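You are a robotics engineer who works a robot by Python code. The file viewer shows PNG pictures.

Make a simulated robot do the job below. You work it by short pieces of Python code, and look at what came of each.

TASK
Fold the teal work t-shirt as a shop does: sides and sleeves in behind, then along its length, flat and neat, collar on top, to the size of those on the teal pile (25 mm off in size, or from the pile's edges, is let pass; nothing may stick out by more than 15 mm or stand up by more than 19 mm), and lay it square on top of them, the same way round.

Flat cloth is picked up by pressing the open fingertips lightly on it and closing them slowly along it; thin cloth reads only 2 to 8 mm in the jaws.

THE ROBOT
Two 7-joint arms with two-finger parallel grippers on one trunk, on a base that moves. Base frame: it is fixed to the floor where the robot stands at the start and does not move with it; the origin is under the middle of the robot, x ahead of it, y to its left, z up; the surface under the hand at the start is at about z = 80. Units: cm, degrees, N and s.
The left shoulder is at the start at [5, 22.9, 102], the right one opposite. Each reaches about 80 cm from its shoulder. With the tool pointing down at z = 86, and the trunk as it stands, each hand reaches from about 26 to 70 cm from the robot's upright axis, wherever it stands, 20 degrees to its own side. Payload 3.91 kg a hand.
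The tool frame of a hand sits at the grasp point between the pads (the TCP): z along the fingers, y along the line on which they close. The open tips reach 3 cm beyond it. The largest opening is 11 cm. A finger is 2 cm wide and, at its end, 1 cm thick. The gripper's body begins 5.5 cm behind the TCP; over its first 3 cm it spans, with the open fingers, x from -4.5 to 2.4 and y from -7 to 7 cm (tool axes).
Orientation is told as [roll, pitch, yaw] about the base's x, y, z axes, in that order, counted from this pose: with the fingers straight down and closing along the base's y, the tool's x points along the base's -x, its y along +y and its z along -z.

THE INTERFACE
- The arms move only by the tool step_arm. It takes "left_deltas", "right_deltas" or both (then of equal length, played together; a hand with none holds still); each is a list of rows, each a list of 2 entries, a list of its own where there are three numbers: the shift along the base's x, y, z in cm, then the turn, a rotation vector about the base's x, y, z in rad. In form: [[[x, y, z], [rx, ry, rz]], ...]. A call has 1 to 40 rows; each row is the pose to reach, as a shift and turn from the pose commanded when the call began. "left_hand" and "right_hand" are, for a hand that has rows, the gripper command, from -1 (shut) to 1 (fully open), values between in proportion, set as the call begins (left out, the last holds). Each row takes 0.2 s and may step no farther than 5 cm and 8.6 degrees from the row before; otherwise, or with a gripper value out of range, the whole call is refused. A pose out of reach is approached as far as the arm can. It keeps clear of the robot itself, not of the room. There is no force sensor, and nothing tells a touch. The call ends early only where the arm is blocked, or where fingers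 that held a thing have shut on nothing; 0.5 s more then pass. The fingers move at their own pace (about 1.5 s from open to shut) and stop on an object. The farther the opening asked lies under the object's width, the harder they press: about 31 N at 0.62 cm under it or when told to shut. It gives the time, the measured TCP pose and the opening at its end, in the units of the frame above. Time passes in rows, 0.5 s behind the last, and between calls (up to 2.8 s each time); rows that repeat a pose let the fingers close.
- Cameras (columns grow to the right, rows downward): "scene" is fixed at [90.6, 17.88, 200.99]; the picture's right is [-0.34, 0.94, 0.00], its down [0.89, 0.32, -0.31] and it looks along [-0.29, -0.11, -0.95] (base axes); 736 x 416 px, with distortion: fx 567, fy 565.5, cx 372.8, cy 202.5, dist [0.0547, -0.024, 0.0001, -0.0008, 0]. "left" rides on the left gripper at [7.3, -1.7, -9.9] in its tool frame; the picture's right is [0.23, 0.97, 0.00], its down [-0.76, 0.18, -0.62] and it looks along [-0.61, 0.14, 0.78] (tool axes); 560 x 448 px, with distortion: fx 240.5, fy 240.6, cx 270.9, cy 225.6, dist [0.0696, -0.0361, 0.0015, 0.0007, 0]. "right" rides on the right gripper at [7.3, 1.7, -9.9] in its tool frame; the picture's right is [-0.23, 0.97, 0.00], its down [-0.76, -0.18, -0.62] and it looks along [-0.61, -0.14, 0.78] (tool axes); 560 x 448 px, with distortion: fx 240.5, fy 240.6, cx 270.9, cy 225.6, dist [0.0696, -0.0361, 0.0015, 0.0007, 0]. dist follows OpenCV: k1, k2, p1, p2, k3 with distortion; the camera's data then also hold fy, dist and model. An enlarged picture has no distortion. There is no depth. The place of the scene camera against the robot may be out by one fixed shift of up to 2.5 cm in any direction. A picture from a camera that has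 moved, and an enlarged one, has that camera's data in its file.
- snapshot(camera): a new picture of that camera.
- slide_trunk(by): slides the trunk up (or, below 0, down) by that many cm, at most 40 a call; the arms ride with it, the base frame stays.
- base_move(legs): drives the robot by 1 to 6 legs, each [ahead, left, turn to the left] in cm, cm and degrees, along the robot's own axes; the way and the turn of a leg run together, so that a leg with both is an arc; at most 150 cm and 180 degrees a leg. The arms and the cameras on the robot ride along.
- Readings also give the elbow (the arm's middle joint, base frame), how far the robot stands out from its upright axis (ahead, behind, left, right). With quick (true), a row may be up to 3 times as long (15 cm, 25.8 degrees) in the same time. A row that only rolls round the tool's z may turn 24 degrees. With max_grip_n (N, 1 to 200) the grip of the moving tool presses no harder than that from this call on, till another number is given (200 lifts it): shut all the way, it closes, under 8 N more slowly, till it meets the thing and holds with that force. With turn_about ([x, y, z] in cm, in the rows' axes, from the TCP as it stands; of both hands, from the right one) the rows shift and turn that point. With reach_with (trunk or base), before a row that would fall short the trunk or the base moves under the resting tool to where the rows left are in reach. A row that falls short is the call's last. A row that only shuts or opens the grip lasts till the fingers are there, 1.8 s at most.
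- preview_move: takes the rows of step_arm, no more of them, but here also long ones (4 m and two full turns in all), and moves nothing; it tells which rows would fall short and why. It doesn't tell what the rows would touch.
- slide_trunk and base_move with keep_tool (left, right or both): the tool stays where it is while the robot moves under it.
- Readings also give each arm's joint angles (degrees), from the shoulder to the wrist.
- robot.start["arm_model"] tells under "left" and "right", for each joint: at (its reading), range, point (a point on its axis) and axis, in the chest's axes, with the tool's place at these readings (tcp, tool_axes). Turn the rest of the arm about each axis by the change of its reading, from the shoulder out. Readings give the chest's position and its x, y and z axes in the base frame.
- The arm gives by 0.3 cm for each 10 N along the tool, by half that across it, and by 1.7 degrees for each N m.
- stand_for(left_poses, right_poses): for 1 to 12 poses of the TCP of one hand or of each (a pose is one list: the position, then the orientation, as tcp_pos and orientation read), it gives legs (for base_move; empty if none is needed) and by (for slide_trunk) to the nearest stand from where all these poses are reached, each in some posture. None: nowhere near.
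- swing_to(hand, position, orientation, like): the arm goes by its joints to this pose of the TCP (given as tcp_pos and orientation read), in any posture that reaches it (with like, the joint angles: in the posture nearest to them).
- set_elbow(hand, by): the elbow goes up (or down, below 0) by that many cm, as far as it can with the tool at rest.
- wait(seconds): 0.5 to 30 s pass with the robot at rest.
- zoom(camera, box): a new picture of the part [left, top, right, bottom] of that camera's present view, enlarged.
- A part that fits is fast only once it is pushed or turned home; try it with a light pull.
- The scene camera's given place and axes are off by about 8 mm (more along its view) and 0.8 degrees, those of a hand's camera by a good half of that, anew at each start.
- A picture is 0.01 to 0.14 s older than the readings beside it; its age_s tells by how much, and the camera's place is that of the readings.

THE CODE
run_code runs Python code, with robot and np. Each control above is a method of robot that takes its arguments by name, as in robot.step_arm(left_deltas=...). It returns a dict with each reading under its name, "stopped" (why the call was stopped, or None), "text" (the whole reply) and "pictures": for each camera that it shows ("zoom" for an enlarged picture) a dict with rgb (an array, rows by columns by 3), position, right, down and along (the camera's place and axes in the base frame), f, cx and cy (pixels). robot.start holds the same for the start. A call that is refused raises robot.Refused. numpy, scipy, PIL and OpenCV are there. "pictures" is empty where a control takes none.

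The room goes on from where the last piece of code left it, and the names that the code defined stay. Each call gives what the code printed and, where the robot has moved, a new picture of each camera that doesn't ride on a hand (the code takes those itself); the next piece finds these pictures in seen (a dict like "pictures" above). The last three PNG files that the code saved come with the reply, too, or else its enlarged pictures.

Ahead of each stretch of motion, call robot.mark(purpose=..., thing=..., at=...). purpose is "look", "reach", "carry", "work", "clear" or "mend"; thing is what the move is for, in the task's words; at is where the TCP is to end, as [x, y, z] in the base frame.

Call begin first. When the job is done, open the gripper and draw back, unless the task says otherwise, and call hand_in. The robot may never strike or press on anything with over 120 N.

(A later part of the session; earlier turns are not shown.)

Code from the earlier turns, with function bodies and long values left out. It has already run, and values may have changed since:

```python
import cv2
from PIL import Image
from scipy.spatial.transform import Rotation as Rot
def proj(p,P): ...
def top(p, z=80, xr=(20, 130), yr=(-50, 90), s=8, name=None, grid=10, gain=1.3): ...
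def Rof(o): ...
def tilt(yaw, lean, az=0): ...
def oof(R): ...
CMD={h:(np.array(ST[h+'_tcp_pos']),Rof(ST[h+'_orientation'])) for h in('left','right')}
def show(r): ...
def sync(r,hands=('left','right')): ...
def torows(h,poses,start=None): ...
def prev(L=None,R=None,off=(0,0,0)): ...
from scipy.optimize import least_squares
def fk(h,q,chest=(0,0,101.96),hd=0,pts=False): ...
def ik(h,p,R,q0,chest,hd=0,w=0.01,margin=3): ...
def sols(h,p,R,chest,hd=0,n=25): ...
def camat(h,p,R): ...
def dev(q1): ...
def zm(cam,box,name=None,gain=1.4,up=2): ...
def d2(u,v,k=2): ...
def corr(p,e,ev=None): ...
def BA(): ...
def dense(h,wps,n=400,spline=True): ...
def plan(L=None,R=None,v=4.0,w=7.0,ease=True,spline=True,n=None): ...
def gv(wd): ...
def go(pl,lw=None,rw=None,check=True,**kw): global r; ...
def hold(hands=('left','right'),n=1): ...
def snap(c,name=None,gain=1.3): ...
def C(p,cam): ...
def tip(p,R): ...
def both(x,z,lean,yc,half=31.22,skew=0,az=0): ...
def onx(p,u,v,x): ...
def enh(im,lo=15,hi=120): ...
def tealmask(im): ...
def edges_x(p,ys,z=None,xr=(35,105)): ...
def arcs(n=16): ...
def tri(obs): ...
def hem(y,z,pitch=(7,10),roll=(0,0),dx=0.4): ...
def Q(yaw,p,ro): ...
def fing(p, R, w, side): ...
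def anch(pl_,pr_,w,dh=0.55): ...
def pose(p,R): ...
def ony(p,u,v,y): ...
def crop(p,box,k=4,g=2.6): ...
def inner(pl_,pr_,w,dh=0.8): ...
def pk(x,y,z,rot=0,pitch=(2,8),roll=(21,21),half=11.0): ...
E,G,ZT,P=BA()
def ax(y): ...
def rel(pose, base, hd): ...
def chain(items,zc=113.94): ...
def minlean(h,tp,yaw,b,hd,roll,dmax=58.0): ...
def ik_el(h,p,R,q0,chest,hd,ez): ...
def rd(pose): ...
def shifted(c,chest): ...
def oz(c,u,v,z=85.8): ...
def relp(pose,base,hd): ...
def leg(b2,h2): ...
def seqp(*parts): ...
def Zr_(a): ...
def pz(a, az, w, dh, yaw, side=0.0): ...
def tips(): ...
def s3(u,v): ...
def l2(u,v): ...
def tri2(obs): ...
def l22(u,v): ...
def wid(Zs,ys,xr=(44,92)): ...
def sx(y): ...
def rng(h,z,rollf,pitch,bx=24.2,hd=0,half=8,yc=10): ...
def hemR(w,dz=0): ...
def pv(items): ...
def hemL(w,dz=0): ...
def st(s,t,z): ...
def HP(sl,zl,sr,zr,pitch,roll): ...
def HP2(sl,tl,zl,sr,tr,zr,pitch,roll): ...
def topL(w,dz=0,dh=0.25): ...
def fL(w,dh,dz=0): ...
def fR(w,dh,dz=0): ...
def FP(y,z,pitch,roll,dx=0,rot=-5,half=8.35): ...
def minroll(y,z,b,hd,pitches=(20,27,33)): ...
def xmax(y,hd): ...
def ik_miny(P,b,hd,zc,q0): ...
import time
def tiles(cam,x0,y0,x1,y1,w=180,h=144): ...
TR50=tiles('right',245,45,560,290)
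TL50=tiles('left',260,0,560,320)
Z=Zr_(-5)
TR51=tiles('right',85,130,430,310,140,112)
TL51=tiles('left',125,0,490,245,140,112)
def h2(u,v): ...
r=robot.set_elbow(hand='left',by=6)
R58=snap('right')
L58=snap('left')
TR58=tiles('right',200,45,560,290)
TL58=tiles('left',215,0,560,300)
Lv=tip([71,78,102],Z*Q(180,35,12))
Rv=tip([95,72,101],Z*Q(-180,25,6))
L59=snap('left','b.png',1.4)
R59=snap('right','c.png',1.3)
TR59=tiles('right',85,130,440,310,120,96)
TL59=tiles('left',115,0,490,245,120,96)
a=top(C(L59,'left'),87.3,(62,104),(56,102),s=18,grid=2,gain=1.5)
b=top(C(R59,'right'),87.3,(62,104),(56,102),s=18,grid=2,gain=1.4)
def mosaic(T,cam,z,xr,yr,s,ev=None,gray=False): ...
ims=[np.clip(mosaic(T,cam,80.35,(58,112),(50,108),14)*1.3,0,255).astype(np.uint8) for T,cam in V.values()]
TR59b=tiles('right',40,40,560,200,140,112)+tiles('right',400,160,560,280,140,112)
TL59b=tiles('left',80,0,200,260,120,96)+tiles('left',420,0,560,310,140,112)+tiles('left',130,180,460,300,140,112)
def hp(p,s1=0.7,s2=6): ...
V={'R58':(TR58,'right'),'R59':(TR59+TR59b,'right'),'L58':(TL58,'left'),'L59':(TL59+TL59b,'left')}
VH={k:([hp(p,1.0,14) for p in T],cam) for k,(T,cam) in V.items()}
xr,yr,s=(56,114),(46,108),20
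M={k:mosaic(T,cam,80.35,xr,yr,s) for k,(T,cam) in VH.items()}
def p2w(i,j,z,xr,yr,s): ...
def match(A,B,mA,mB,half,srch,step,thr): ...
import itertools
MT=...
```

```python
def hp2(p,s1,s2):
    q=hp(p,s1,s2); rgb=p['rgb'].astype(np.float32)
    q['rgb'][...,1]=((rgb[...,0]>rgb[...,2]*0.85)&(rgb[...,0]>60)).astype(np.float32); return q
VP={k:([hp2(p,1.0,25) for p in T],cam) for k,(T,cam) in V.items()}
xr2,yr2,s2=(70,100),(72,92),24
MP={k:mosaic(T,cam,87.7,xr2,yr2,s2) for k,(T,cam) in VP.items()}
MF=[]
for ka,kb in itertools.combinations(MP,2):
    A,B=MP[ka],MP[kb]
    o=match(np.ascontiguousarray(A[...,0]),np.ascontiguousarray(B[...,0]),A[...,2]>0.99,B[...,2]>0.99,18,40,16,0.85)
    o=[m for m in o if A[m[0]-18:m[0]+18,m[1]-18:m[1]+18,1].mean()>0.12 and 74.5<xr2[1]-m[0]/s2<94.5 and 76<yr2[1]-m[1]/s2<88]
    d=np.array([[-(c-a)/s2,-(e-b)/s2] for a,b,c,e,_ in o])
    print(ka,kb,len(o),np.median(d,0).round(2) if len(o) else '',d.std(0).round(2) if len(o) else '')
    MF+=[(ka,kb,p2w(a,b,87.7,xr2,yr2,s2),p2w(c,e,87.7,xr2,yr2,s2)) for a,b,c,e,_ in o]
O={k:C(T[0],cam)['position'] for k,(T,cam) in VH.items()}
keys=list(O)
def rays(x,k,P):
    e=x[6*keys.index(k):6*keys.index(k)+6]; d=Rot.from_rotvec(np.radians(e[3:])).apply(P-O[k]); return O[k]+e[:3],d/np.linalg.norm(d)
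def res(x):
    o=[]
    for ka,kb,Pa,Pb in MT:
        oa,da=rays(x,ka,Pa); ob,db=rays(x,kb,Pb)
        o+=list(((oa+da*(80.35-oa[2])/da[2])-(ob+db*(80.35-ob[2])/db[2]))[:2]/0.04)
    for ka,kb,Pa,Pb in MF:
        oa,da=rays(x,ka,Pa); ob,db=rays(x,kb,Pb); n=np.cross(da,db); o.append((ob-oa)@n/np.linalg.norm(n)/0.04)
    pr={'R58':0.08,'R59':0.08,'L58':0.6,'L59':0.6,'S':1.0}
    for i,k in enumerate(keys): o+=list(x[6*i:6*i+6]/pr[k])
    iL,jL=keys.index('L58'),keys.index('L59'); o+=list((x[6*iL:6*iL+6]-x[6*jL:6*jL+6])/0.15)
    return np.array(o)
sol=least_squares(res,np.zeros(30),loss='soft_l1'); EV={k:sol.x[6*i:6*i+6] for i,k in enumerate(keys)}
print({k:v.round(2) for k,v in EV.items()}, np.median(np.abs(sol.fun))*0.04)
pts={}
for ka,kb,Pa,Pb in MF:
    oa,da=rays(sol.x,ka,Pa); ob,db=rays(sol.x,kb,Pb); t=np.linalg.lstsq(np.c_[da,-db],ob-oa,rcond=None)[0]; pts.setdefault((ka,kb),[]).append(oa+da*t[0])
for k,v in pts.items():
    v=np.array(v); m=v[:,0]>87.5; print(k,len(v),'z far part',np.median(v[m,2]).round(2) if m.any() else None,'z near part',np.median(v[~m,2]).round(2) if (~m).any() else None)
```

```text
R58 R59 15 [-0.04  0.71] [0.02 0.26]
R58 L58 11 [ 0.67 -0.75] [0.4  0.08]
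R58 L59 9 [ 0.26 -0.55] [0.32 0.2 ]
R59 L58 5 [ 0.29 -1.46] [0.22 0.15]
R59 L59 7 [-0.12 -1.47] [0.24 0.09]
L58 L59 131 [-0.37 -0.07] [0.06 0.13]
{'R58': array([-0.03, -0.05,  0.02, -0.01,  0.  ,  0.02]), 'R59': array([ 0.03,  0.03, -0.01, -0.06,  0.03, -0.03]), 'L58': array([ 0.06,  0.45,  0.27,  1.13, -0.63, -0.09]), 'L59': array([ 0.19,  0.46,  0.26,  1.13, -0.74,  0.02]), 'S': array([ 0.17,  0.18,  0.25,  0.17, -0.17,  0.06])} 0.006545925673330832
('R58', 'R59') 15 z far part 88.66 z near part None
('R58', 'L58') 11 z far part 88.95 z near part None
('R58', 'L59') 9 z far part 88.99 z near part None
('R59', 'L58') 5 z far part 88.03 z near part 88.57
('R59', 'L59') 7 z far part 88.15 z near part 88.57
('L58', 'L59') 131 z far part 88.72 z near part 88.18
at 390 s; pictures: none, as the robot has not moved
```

```python
def hp3(p):
    q=hp(p,0.8,5); rgb=p['rgb'].astype(np.float32)
    cloth=((rgb[...,1]>rgb[...,0]*1.35)&(rgb[...,1]>rgb[...,2]*0.9))|((rgb.min(2)>120)&(rgb[...,2]>0.8*rgb[...,0]))|(rgb[...,0]>1.6*rgb[...,1])
    q['rgb'][...,1]=cv2.GaussianBlur(cloth.astype(np.float32),(0,0),1.5); q['rgb'][...,0]=np.clip(q['rgb'][...,0],-.25,.25); return q
V0={'R58':(TR58,'right'),'R59':(TR59,'right'),'L58':(TL58,'left'),'L59':(TL59,'left')}
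VD={k:([hp3(p) for p in T],cam) for k,(T,cam) in V0.items()}
def ncc(a,b,sg):
    G=lambda x:cv2.GaussianBlur(x,(0,0),sg)
    return G(a*b)/np.sqrt((G(a*a)+1e-6)*(G(b*b)+1e-6))
def sweep(pairs,xr,yr,s,zs,sg,VD=VD,EV=EV):
    ks=sorted({k for p in pairs for k in p}); vol={p:[] for p in pairs}
    for z in zs:
        m={k:mosaic(VD[k][0],VD[k][1],z,xr,yr,s,EV.get(k)) for k in ks}
        for a,b in pairs:
            n=ncc(np.ascontiguousarray(m[a][...,0]),np.ascontiguousarray(m[b][...,0]),sg); ok=(m[a][...,1]>0.5)&(m[b][...,1]>0.5)
            vol[(a,b)].append(np.where(ok,n,0)[::5,::5].astype(np.float16))
    return {p:np.array(v) for p,v in vol.items()}
t0=time.time()
zs=np.arange(85.6,91.01,0.06); xr3,yr3,s3=(83,101),(72,100),25
vol=sweep([('R58','R59')],xr3,yr3,s3,zs,9)
print(time.time()-t0)
def showmap(Hm,Cf,xr,yr,name,lo=86,hi=90.5,thr=0.35,k=8):
    im=cv2.applyColorMap(np.clip((Hm-lo)/(hi-lo)*255,0,255).astype(np.uint8),cv2.COLORMAP_TURBO)[...,::-1].copy(); im[Cf<thr]=60
    im=cv2.resize(im,None,fx=k,fy=k,interpolation=cv2.INTER_NEAREST); sc=im.shape[0]/(xr[1]-xr[0])
    for x in range(int(xr[0])+1,int(xr[1]),2):
        cv2.putText(im,str(x),(2,int((xr[1]-x)*sc)+4),0,0.45,(255,255,255),1)
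        for y in range(int(yr[0])+1,int(yr[1]),2):
            i,j=int((xr[1]-x)*sc/k),int((yr[1]-y)*sc/k)
            if Cf[i,j]>=thr: cv2.putText(im,'%.1f'%Hm[i,j],(j*k-15,i*k+4),0,0.42,(0,0,0),1)
    for y in range(int(yr[0])+1,int(yr[1]),2): cv2.putText(im,str(y),(int((yr[1]-y)*sc)-8,12),0,0.45,(255,255,255),1)
    Image.fromarray(im).save(name)
v=vol[('R58','R59')].astype(np.float32); showmap(zs[v.argmax(0)],v.max(0),xr3,yr3,'a.png')
```

```text
52.89088797569275
at 390 s; pictures: a.png
```

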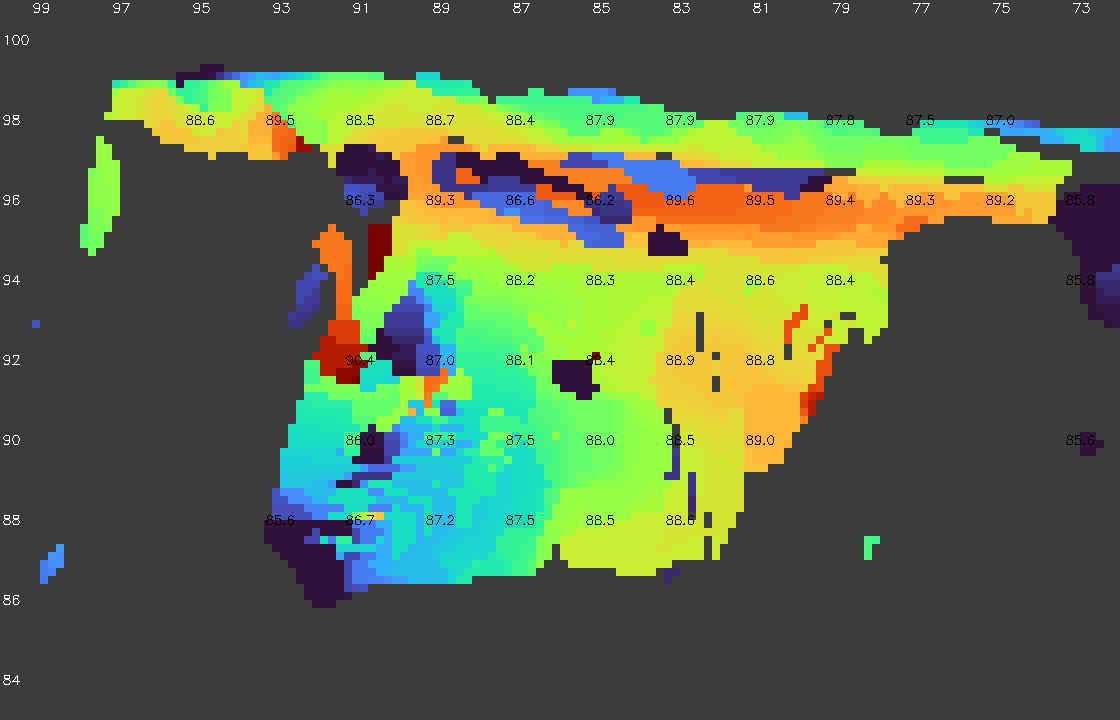

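```python
def stitch(T,cam,ev,F=1100):
    c=corr(T[0],E[cam],ev); lo=np.min([[-p['cx']/p['f'],-p['cy']/p.get('fy',p['f'])] for p in T],0); hi=np.max([[(p['rgb'].shape[1]-p['cx'])/p['f'],(p['rgb'].shape[0]-p['cy'])/p.get('fy',p['f'])] for p in T],0)
    W,H=((hi-lo)*F).astype(int); a,b=np.meshgrid(lo[0]+np.arange(W)/F,lo[1]+np.arange(H)/F)
    out=np.zeros((H,W,3),np.float32); best=np.zeros((H,W),np.float32)
    for p in T:
        u=(p['cx']+p['f']*a).astype(np.float32); v=(p['cy']+p.get('fy',p['f'])*b).astype(np.float32); h,w=p['rgb'].shape[:2]
        wt=np.minimum(np.minimum(u,w-1-u),np.minimum(v,h-1-v)); im=cv2.remap(np.ascontiguousarray(p['rgb']).astype(np.float32),u,v,cv2.INTER_CUBIC)
        m=wt>np.maximum(best,1); out[m]=im[m]; best[m]=wt[m]
    return dict(rgb=out,position=c['position'],right=c['right'],down=c['down'],along=c['along'],f=F,cx=-lo[0]*F,cy=-lo[1]*F)
def warp(c,z,xr,yr,s):
    K=np.array([[c['f'],0,c['cx']],[0,c['f'],c['cy']],[0,0,1]]); Rm=np.array([c['right'],c['down'],c['along']])
    A=np.c_[[0,-1/s,0],[-1/s,0,0],np.array([xr[1],yr[1],z])-c['position']]
    return cv2.warpPerspective(c['rgb'],K@Rm@A,(int((yr[1]-yr[0])*s),int((xr[1]-xr[0])*s)),flags=cv2.INTER_LINEAR|cv2.WARP_INVERSE_MAP)
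ST={k:stitch(T,cam,EV[k]) for k,(T,cam) in VD.items()}
def sweep2(pairs,xr,yr,s,zs,sg,ST=ST):
    ks=sorted({k for p in pairs for k in p}); vol={p:[] for p in pairs}
    for z in zs:
        m={k:warp(ST[k],z,xr,yr,s) for k in ks}
        for k in ks: m[k][...,0]=cv2.GaussianBlur(m[k][...,0],(0,0),0.8)
        for a,b in pairs:
            n=ncc(np.ascontiguousarray(m[a][...,0]),np.ascontiguousarray(m[b][...,0]),sg); ok=(m[a][...,1]>0.5)&(m[b][...,1]>0.5)
            vol[(a,b)].append(np.where(ok,n,0)[::5,::5].astype(np.float16))
    return {p:np.array(v) for p,v in vol.items()}
def sgm(v,p1=0.03,p2=6.0):
    Cc=(1-v).transpose(1,2,0).astype(np.float32); S=np.zeros_like(Cc)
    def run(Cc,sh):
        L=np.zeros_like(Cc); L[0]=Cc[0]
        for i in range(1,len(Cc)):
            P=np.roll(L[i-1],sh,0); mn=P.min(1,keepdims=True); b=np.minimum(P,mn+p2)
            for d in (1,2,3):
                b[:,d:]=np.minimum(b[:,d:],P[:,:-d]+p1*d*d); b[:,:-d]=np.minimum(b[:,:-d],P[:,d:]+p1*d*d)
            L[i]=Cc[i]+b-mn
        return L
    for sh in(0,1,-1):
        S+=run(Cc,sh); S+=run(Cc[::-1],sh)[::-1]
    Ct=Cc.transpose(1,0,2); S+=run(Ct,0).transpose(1,0,2); S+=run(Ct[::-1],0)[::-1].transpose(1,0,2)
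    k=S.argmin(2); return k,np.take_along_axis(v.transpose(1,2,0),k[...,None],2)[...,0]
t0=time.time()
zs=np.arange(85.8,90.81,0.06); xr3,yr3,s3=(67,101),(58,100),25
vol=sweep2([('R58','R59'),('L58','L59'),('R59','L59'),('R58','L58')],xr3,yr3,s3,zs,6)
print(time.time()-t0)
for nm,p in zip('abc',list(vol)[:3]):
    k,cf=sgm(vol[p].astype(np.float32)); showmap(zs[k],cf,xr3,yr3,nm+'.png',thr=0.25,k=6)
```

```text
20.254201412200928
at 390 s; pictures: a.png, b.png, c.png
```

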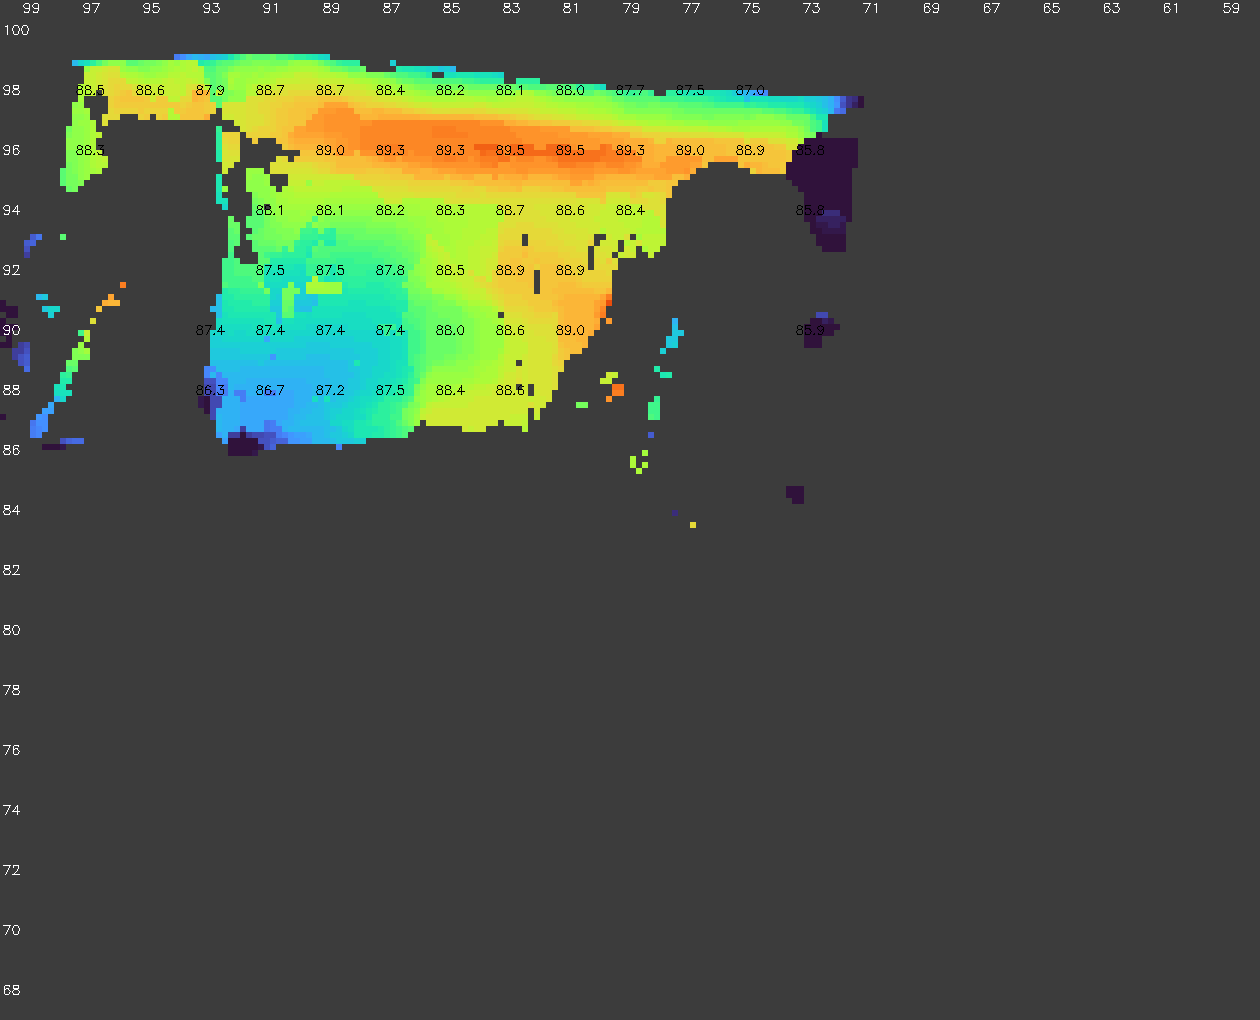

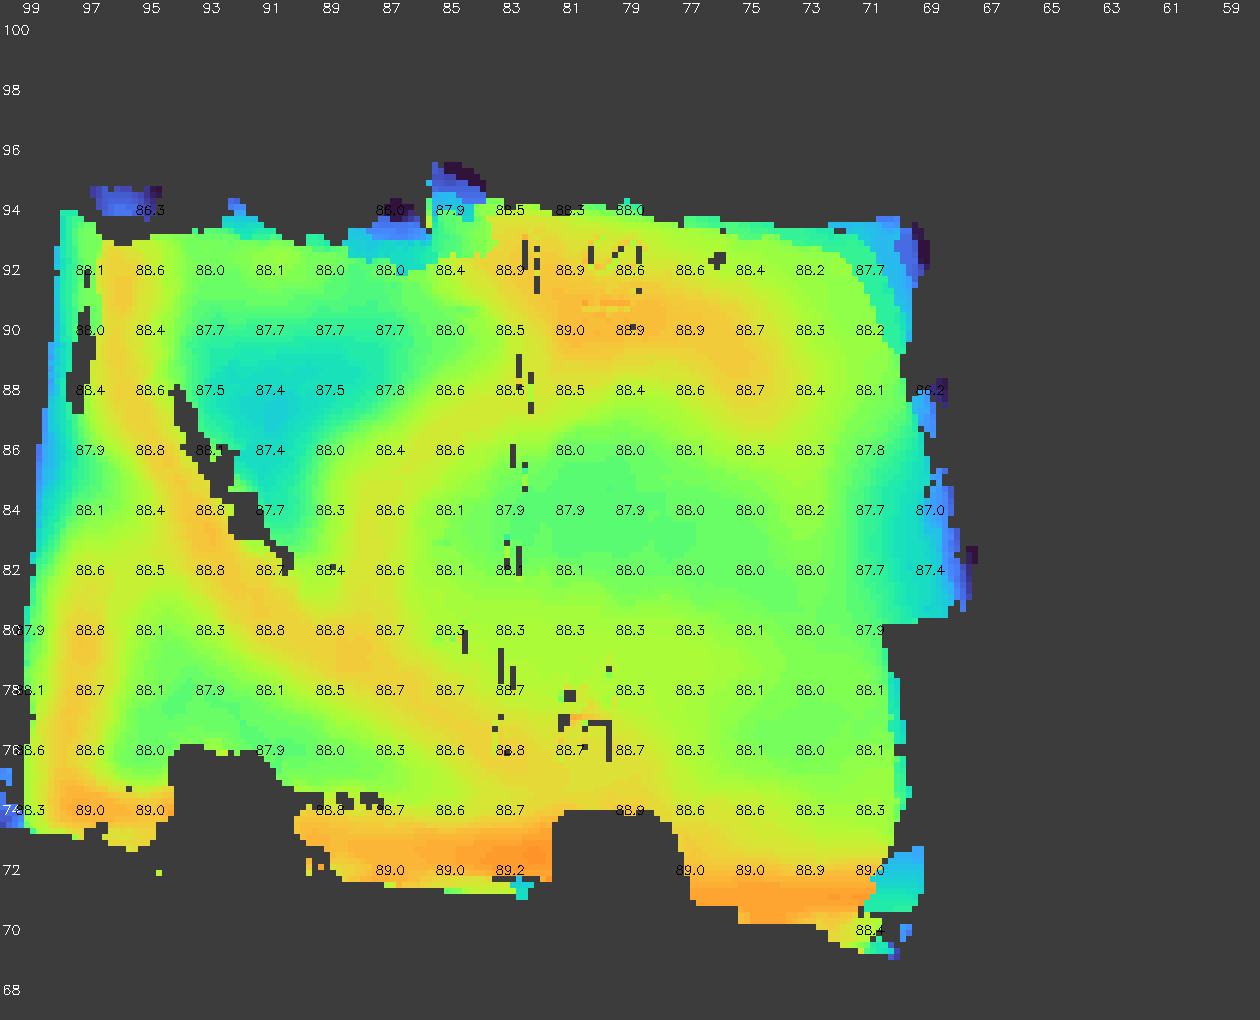

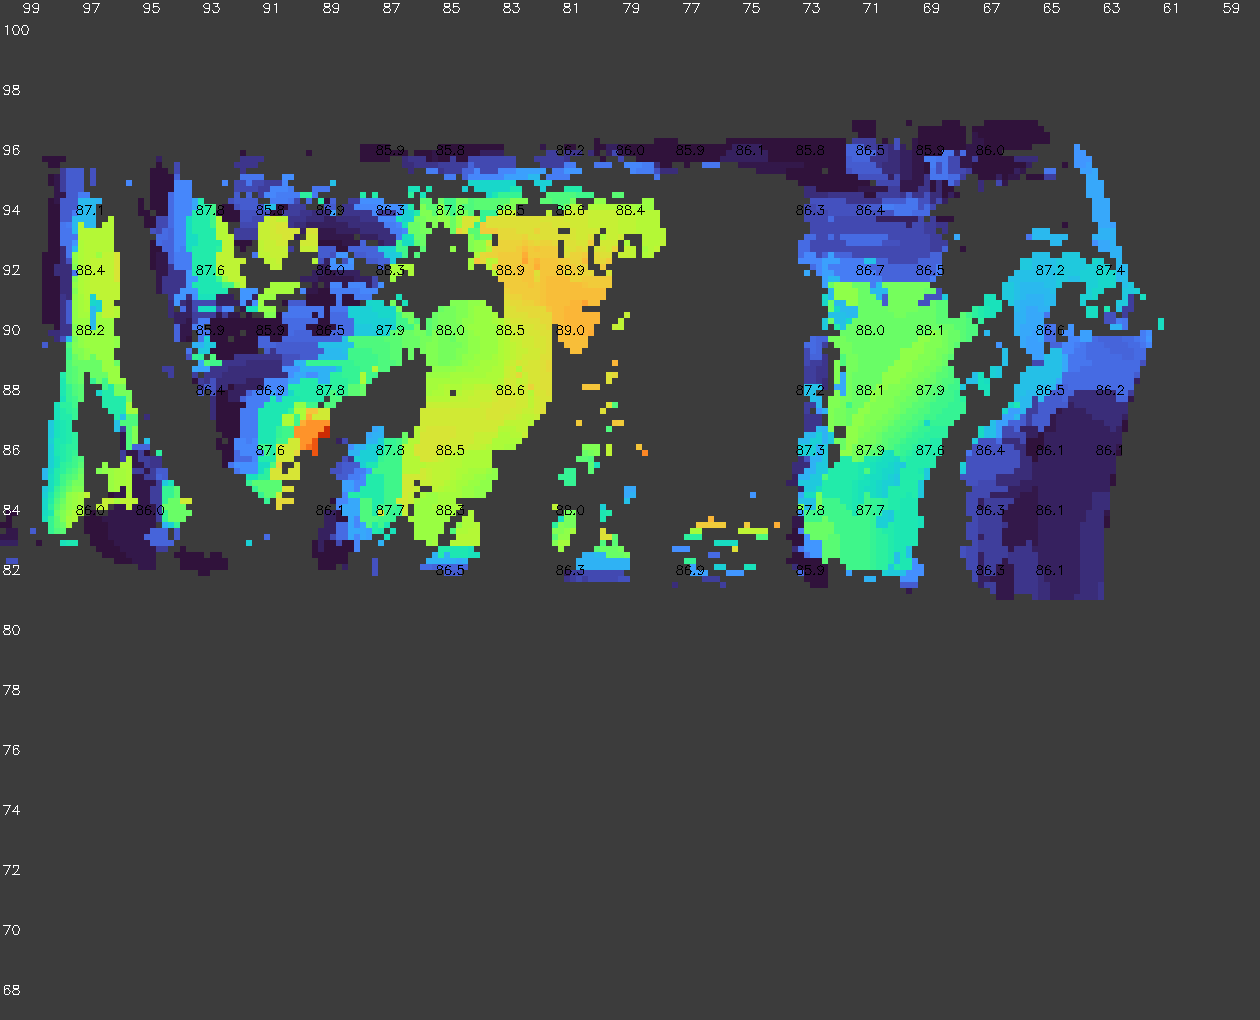

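```python
ST0={'R50':stitch([hp3(p) for p in TR50],'right',None),'R51':stitch([hp3(p) for p in TR51],'right',None),'L50':stitch([hp3(p) for p in TL50],'left',EV['L58']),'L51':stitch([hp3(p) for p in TL51],'left',EV['L59'])}
zs0=np.arange(85.8,91.9,0.06)
vol0=sweep2([('R50','R51'),('L50','L51')],xr3,yr3,s3,zs0,6,ST0)
for nm,p in zip('ab',list(vol0)):
    k,cf=sgm(vol0[p].astype(np.float32)); showmap(zs0[k],cf,xr3,yr3,nm+'.png',thr=0.25,k=6)
ims=[np.clip(mosaic(T,'right',88.5,(91,100),(74,94),70)*1.7,0,255).astype(np.uint8) for T in (TR58,TR59)]
Image.fromarray(np.vstack(ims)).save('c.png')
```

```text
at 390 s; pictures: a.png, b.png, c.png
```

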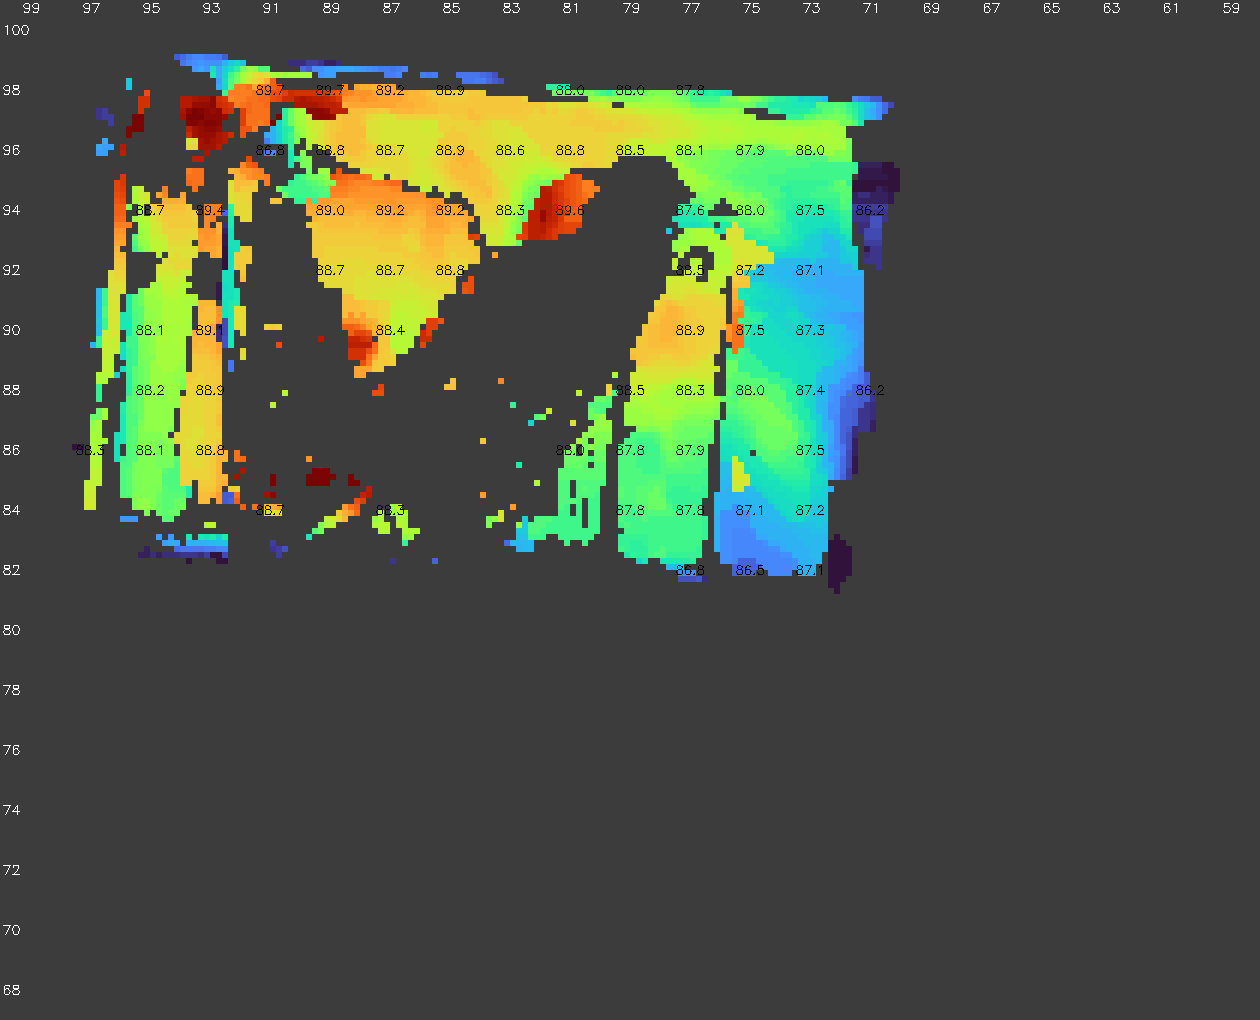

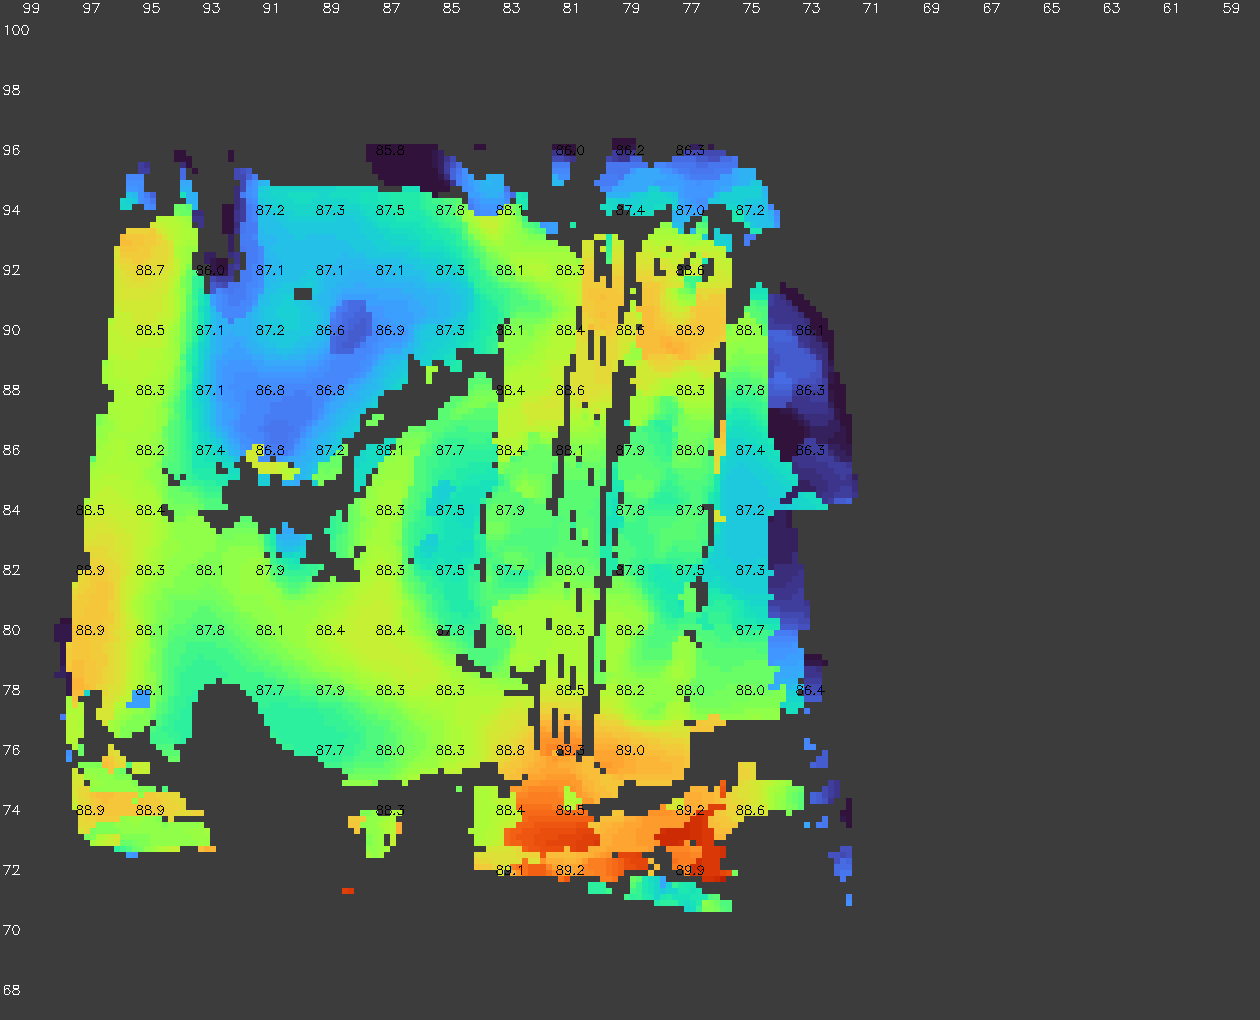

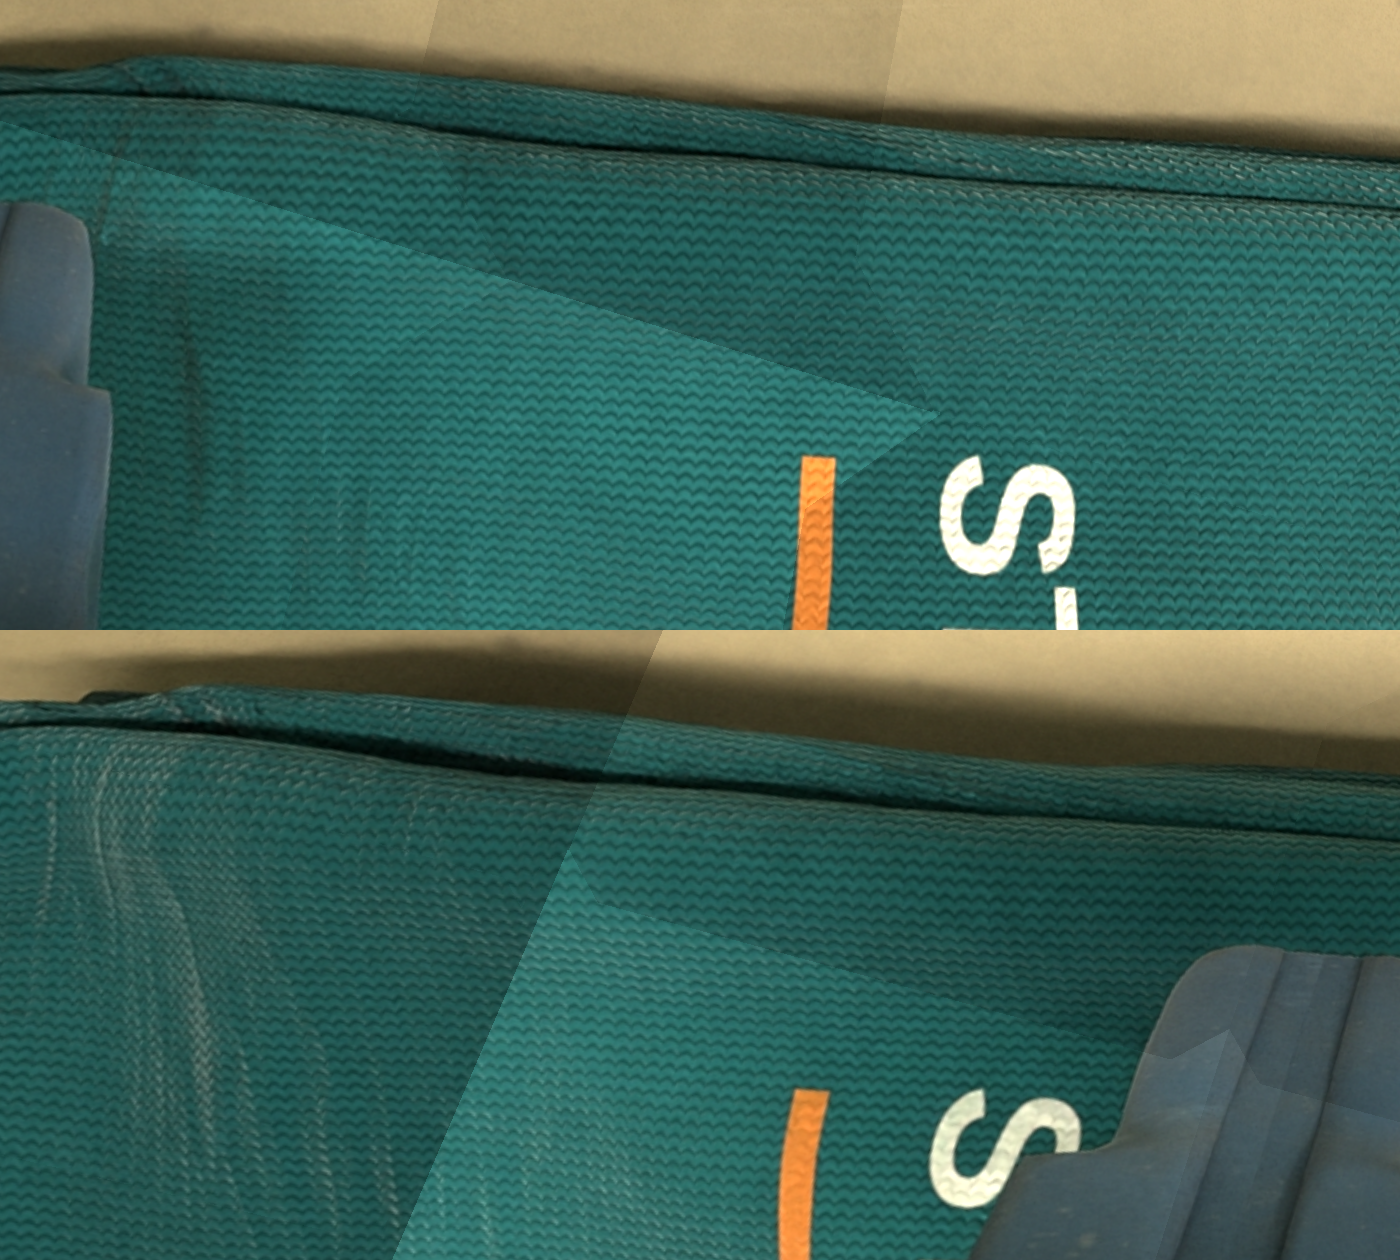

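```python
RLp=Z*Q(180,28,0); RRp=Z*Q(-180,26,0)
PL=np.array([73.2,80.0,87.35]); PR=np.array([97.15,82.6,87.7])
Lw=[tip(PL+[-0.6,-0.4,6],Z*Q(180,30,3)),tip(PL+[0,0,2.2],RLp),tip(PL,RLp)]
Rw=[tip(PR+[-0.4,-2,6],Z*Q(-180,26,1)),tip(PR+[0,0,2.2],RRp),tip(PR,RRp)]
chain([((Lw[i],Rw[i]),(22.2,71.93),30.3) for i in range(3)],114.1)
pl=seqp(dict(L=Lw[:2],R=Rw[:2],v=3.0),dict(L=Lw[2:],R=Rw[2:],v=0.8,ease=False))
robot.mark(purpose='work',thing='teal work t-shirt',at=[float(x) for x in Rw[-1][0]])
go(pl,4.5,4.5)
for h in('left','right'): print(h,(np.array(r[h+'_tcp_pos'])-CMD[h][0]).round(2))
L60=snap('left','b.png',1.5); R60=snap('right','c.png',1.4)
```

```text
b [22.2 71.9]  30.3 | l [71. 80. 96.] e 0.0 0.0 q [ 105  -11 -109   81 -101   58   64] elb [ 44. 102. 121.] | r [95. 81. 96.] e 0.0 0.0 q [  89   30  -89   56 -114   77   65] elb [ 69.  57. 114.] 
b [22.2 71.9]  30.3 | l [72. 80. 92.] e 0.0 0.0 q [ 100  -11 -111   78 -101   54   61] elb [ 45. 103. 118.] | r [96. 83. 93.] e 0.0 0.0 q [  86   24  -90   48 -115   73   64] elb [ 69.  60. 112.] 
b [22.2 71.9]  30.3 | l [72. 80. 90.] e 0.0 0.0 q [  97  -11 -112   77 -103   53   62] elb [ 45. 102. 117.] | r [96. 83. 90.] e 0.0 0.0 q [  84   23  -91   47 -115   71   64] elb [ 68.  61. 111.] 
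t 392.4 stopped None base [22.08, 71.92, 30.3] chest [22.16, 71.95, 114.07] out [72.0, 30.0, 30.0, 39.0]
  left [71.75, 80.16, 90.07] [-0.1, 27.9, 175.1] w 4.51 elb [44.78, 102.42, 117.51] q [98.0, -11.5, -113.0, 76.8, -102.4, 52.2, 62.3] cmd [71.8  80.12 90.  ]
  right [95.77, 82.75, 90.56] [-0.4, 26.2, 174.6] w 4.51 elb [68.39, 60.3, 110.8] q [83.7, 23.3, -90.4, 47.2, -115.8, 71.2, 64.8] cmd [95.84 82.71 90.4 ]
left [-0.05  0.04  0.07]
right [-0.07  0.04  0.16]
at 392 s; pictures: scene, b.png, c.png
```

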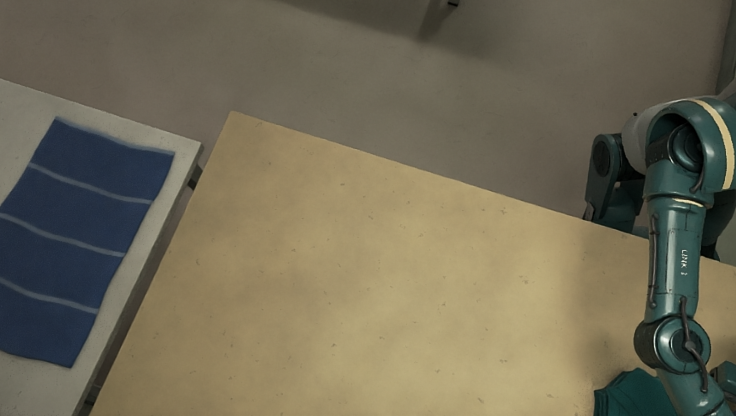

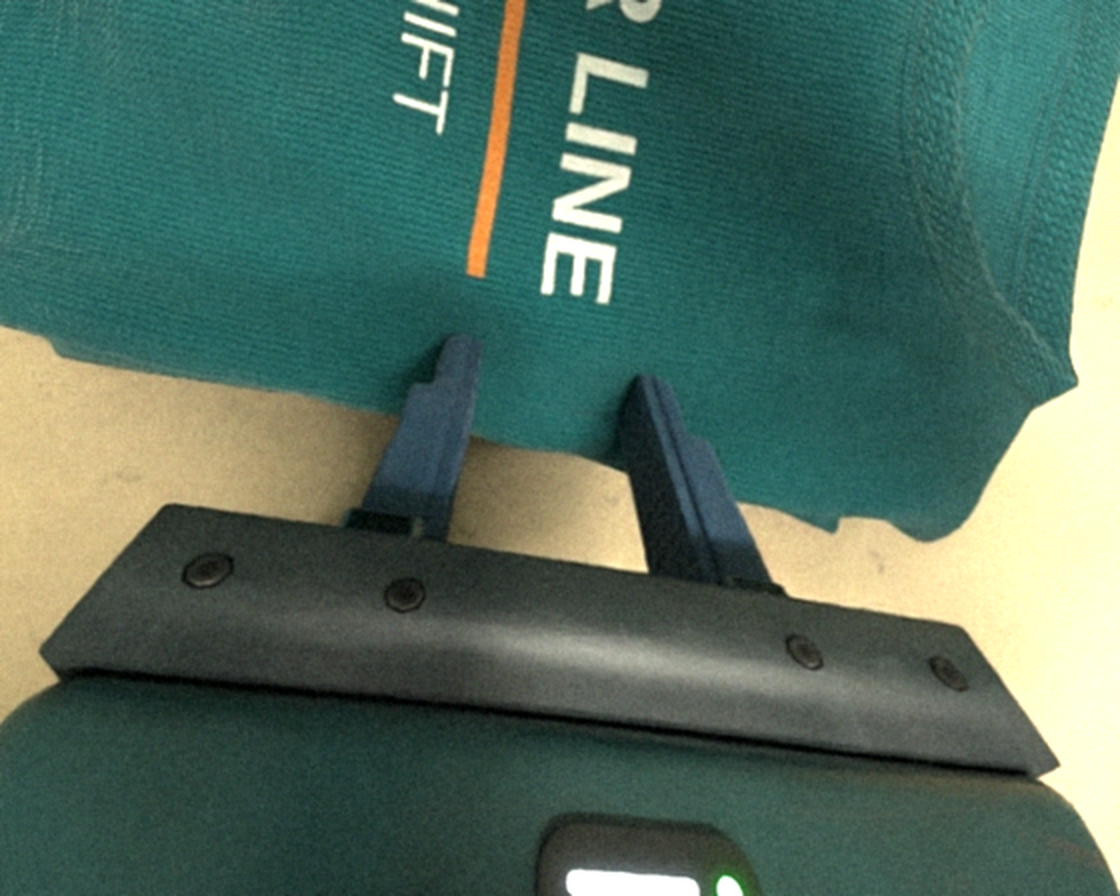

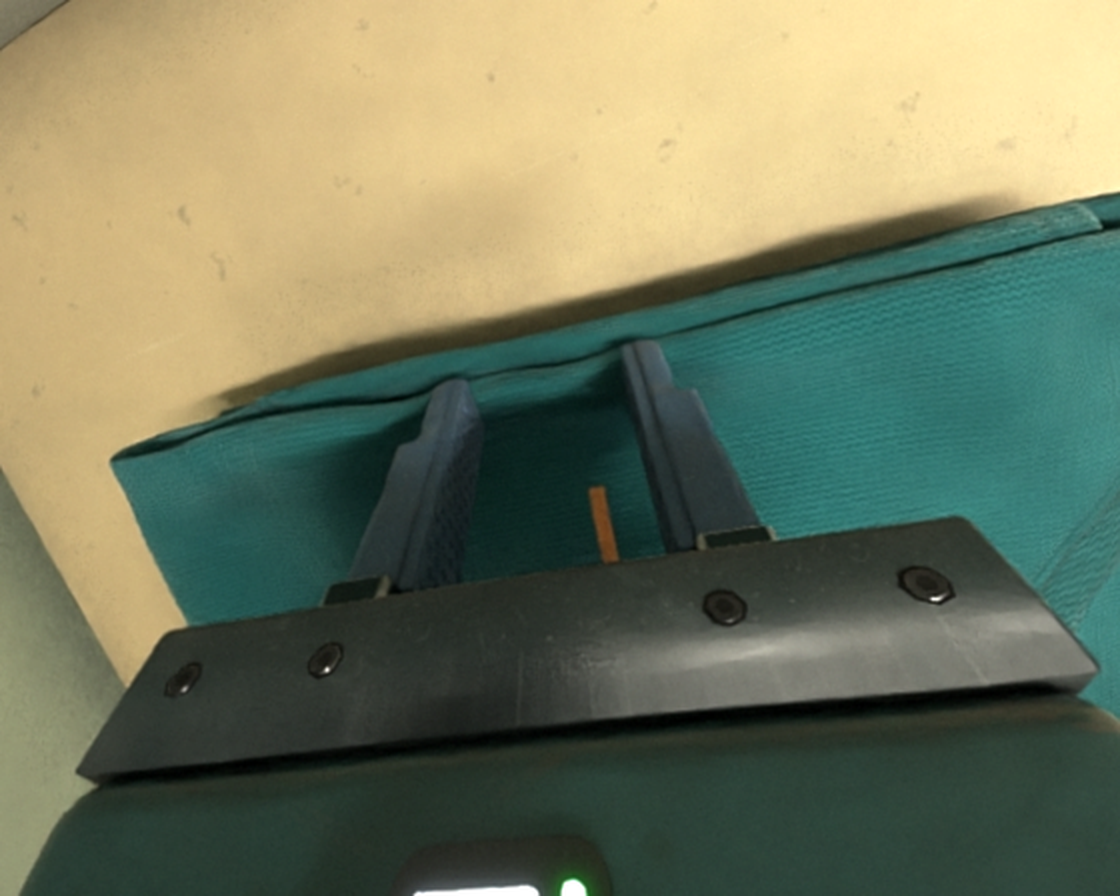

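```python
Lw=[tip(PL+[0,0,2.6],RLp),tip(PL+[-1.2,0,5],Z*Q(180,28,3)),tip([68.5,81,95.5],Z*Q(180,28,8))]
Rw=[tip(PR+[0,0,2.6],RRp),tip(PR+[-1.0,0.5,5],Z*Q(-180,26,1)),tip([92.5,85,95.5],Z*Q(-180,26,3))]
robot.mark(purpose='clear',thing='teal work t-shirt',at=[float(x) for x in Rw[-1][0]])
go(plan(L=Lw,R=Rw,v=2.4))
L61=snap('left','b.png',1.5); R61=snap('right','c.png',1.4)
TR61=tiles('right',60,60,560,280,160,128); TL61=tiles('left',20,0,560,240,160,128)
a=top(corr(L61,E['left'],EV['L59']),88.5,(64,104),(60,102),s=20,grid=2,gain=1.6)
b=top(C(R61,'right'),88.5,(64,104),(60,102),s=20,grid=2,gain=1.4)
Image.fromarray(np.hstack([a,b])).save('a.png')
```

```text
t 394.4 stopped None base [22.08, 71.92, 30.3] chest [22.21, 71.94, 114.01] out [70.0, 30.0, 30.0, 42.0]
  left [67.03, 80.84, 98.11] [-8.8, 27.6, 170.8] w 4.55 elb [42.71, 103.3, 124.69] q [111.8, -7.9, -108.8, 91.4, -98.3, 62.4, 67.1] cmd [67.06 80.76 98.12]
  right [91.16, 84.97, 98.21] [-3.4, 26.0, 173.3] w 4.55 elb [68.9, 58.2, 114.2] q [90.3, 27.5, -88.1, 63.6, -114.6, 81.2, 73.7] cmd [91.18 84.97 98.19]
at 394 s; pictures: scene, b.png, c.png, a.png
```

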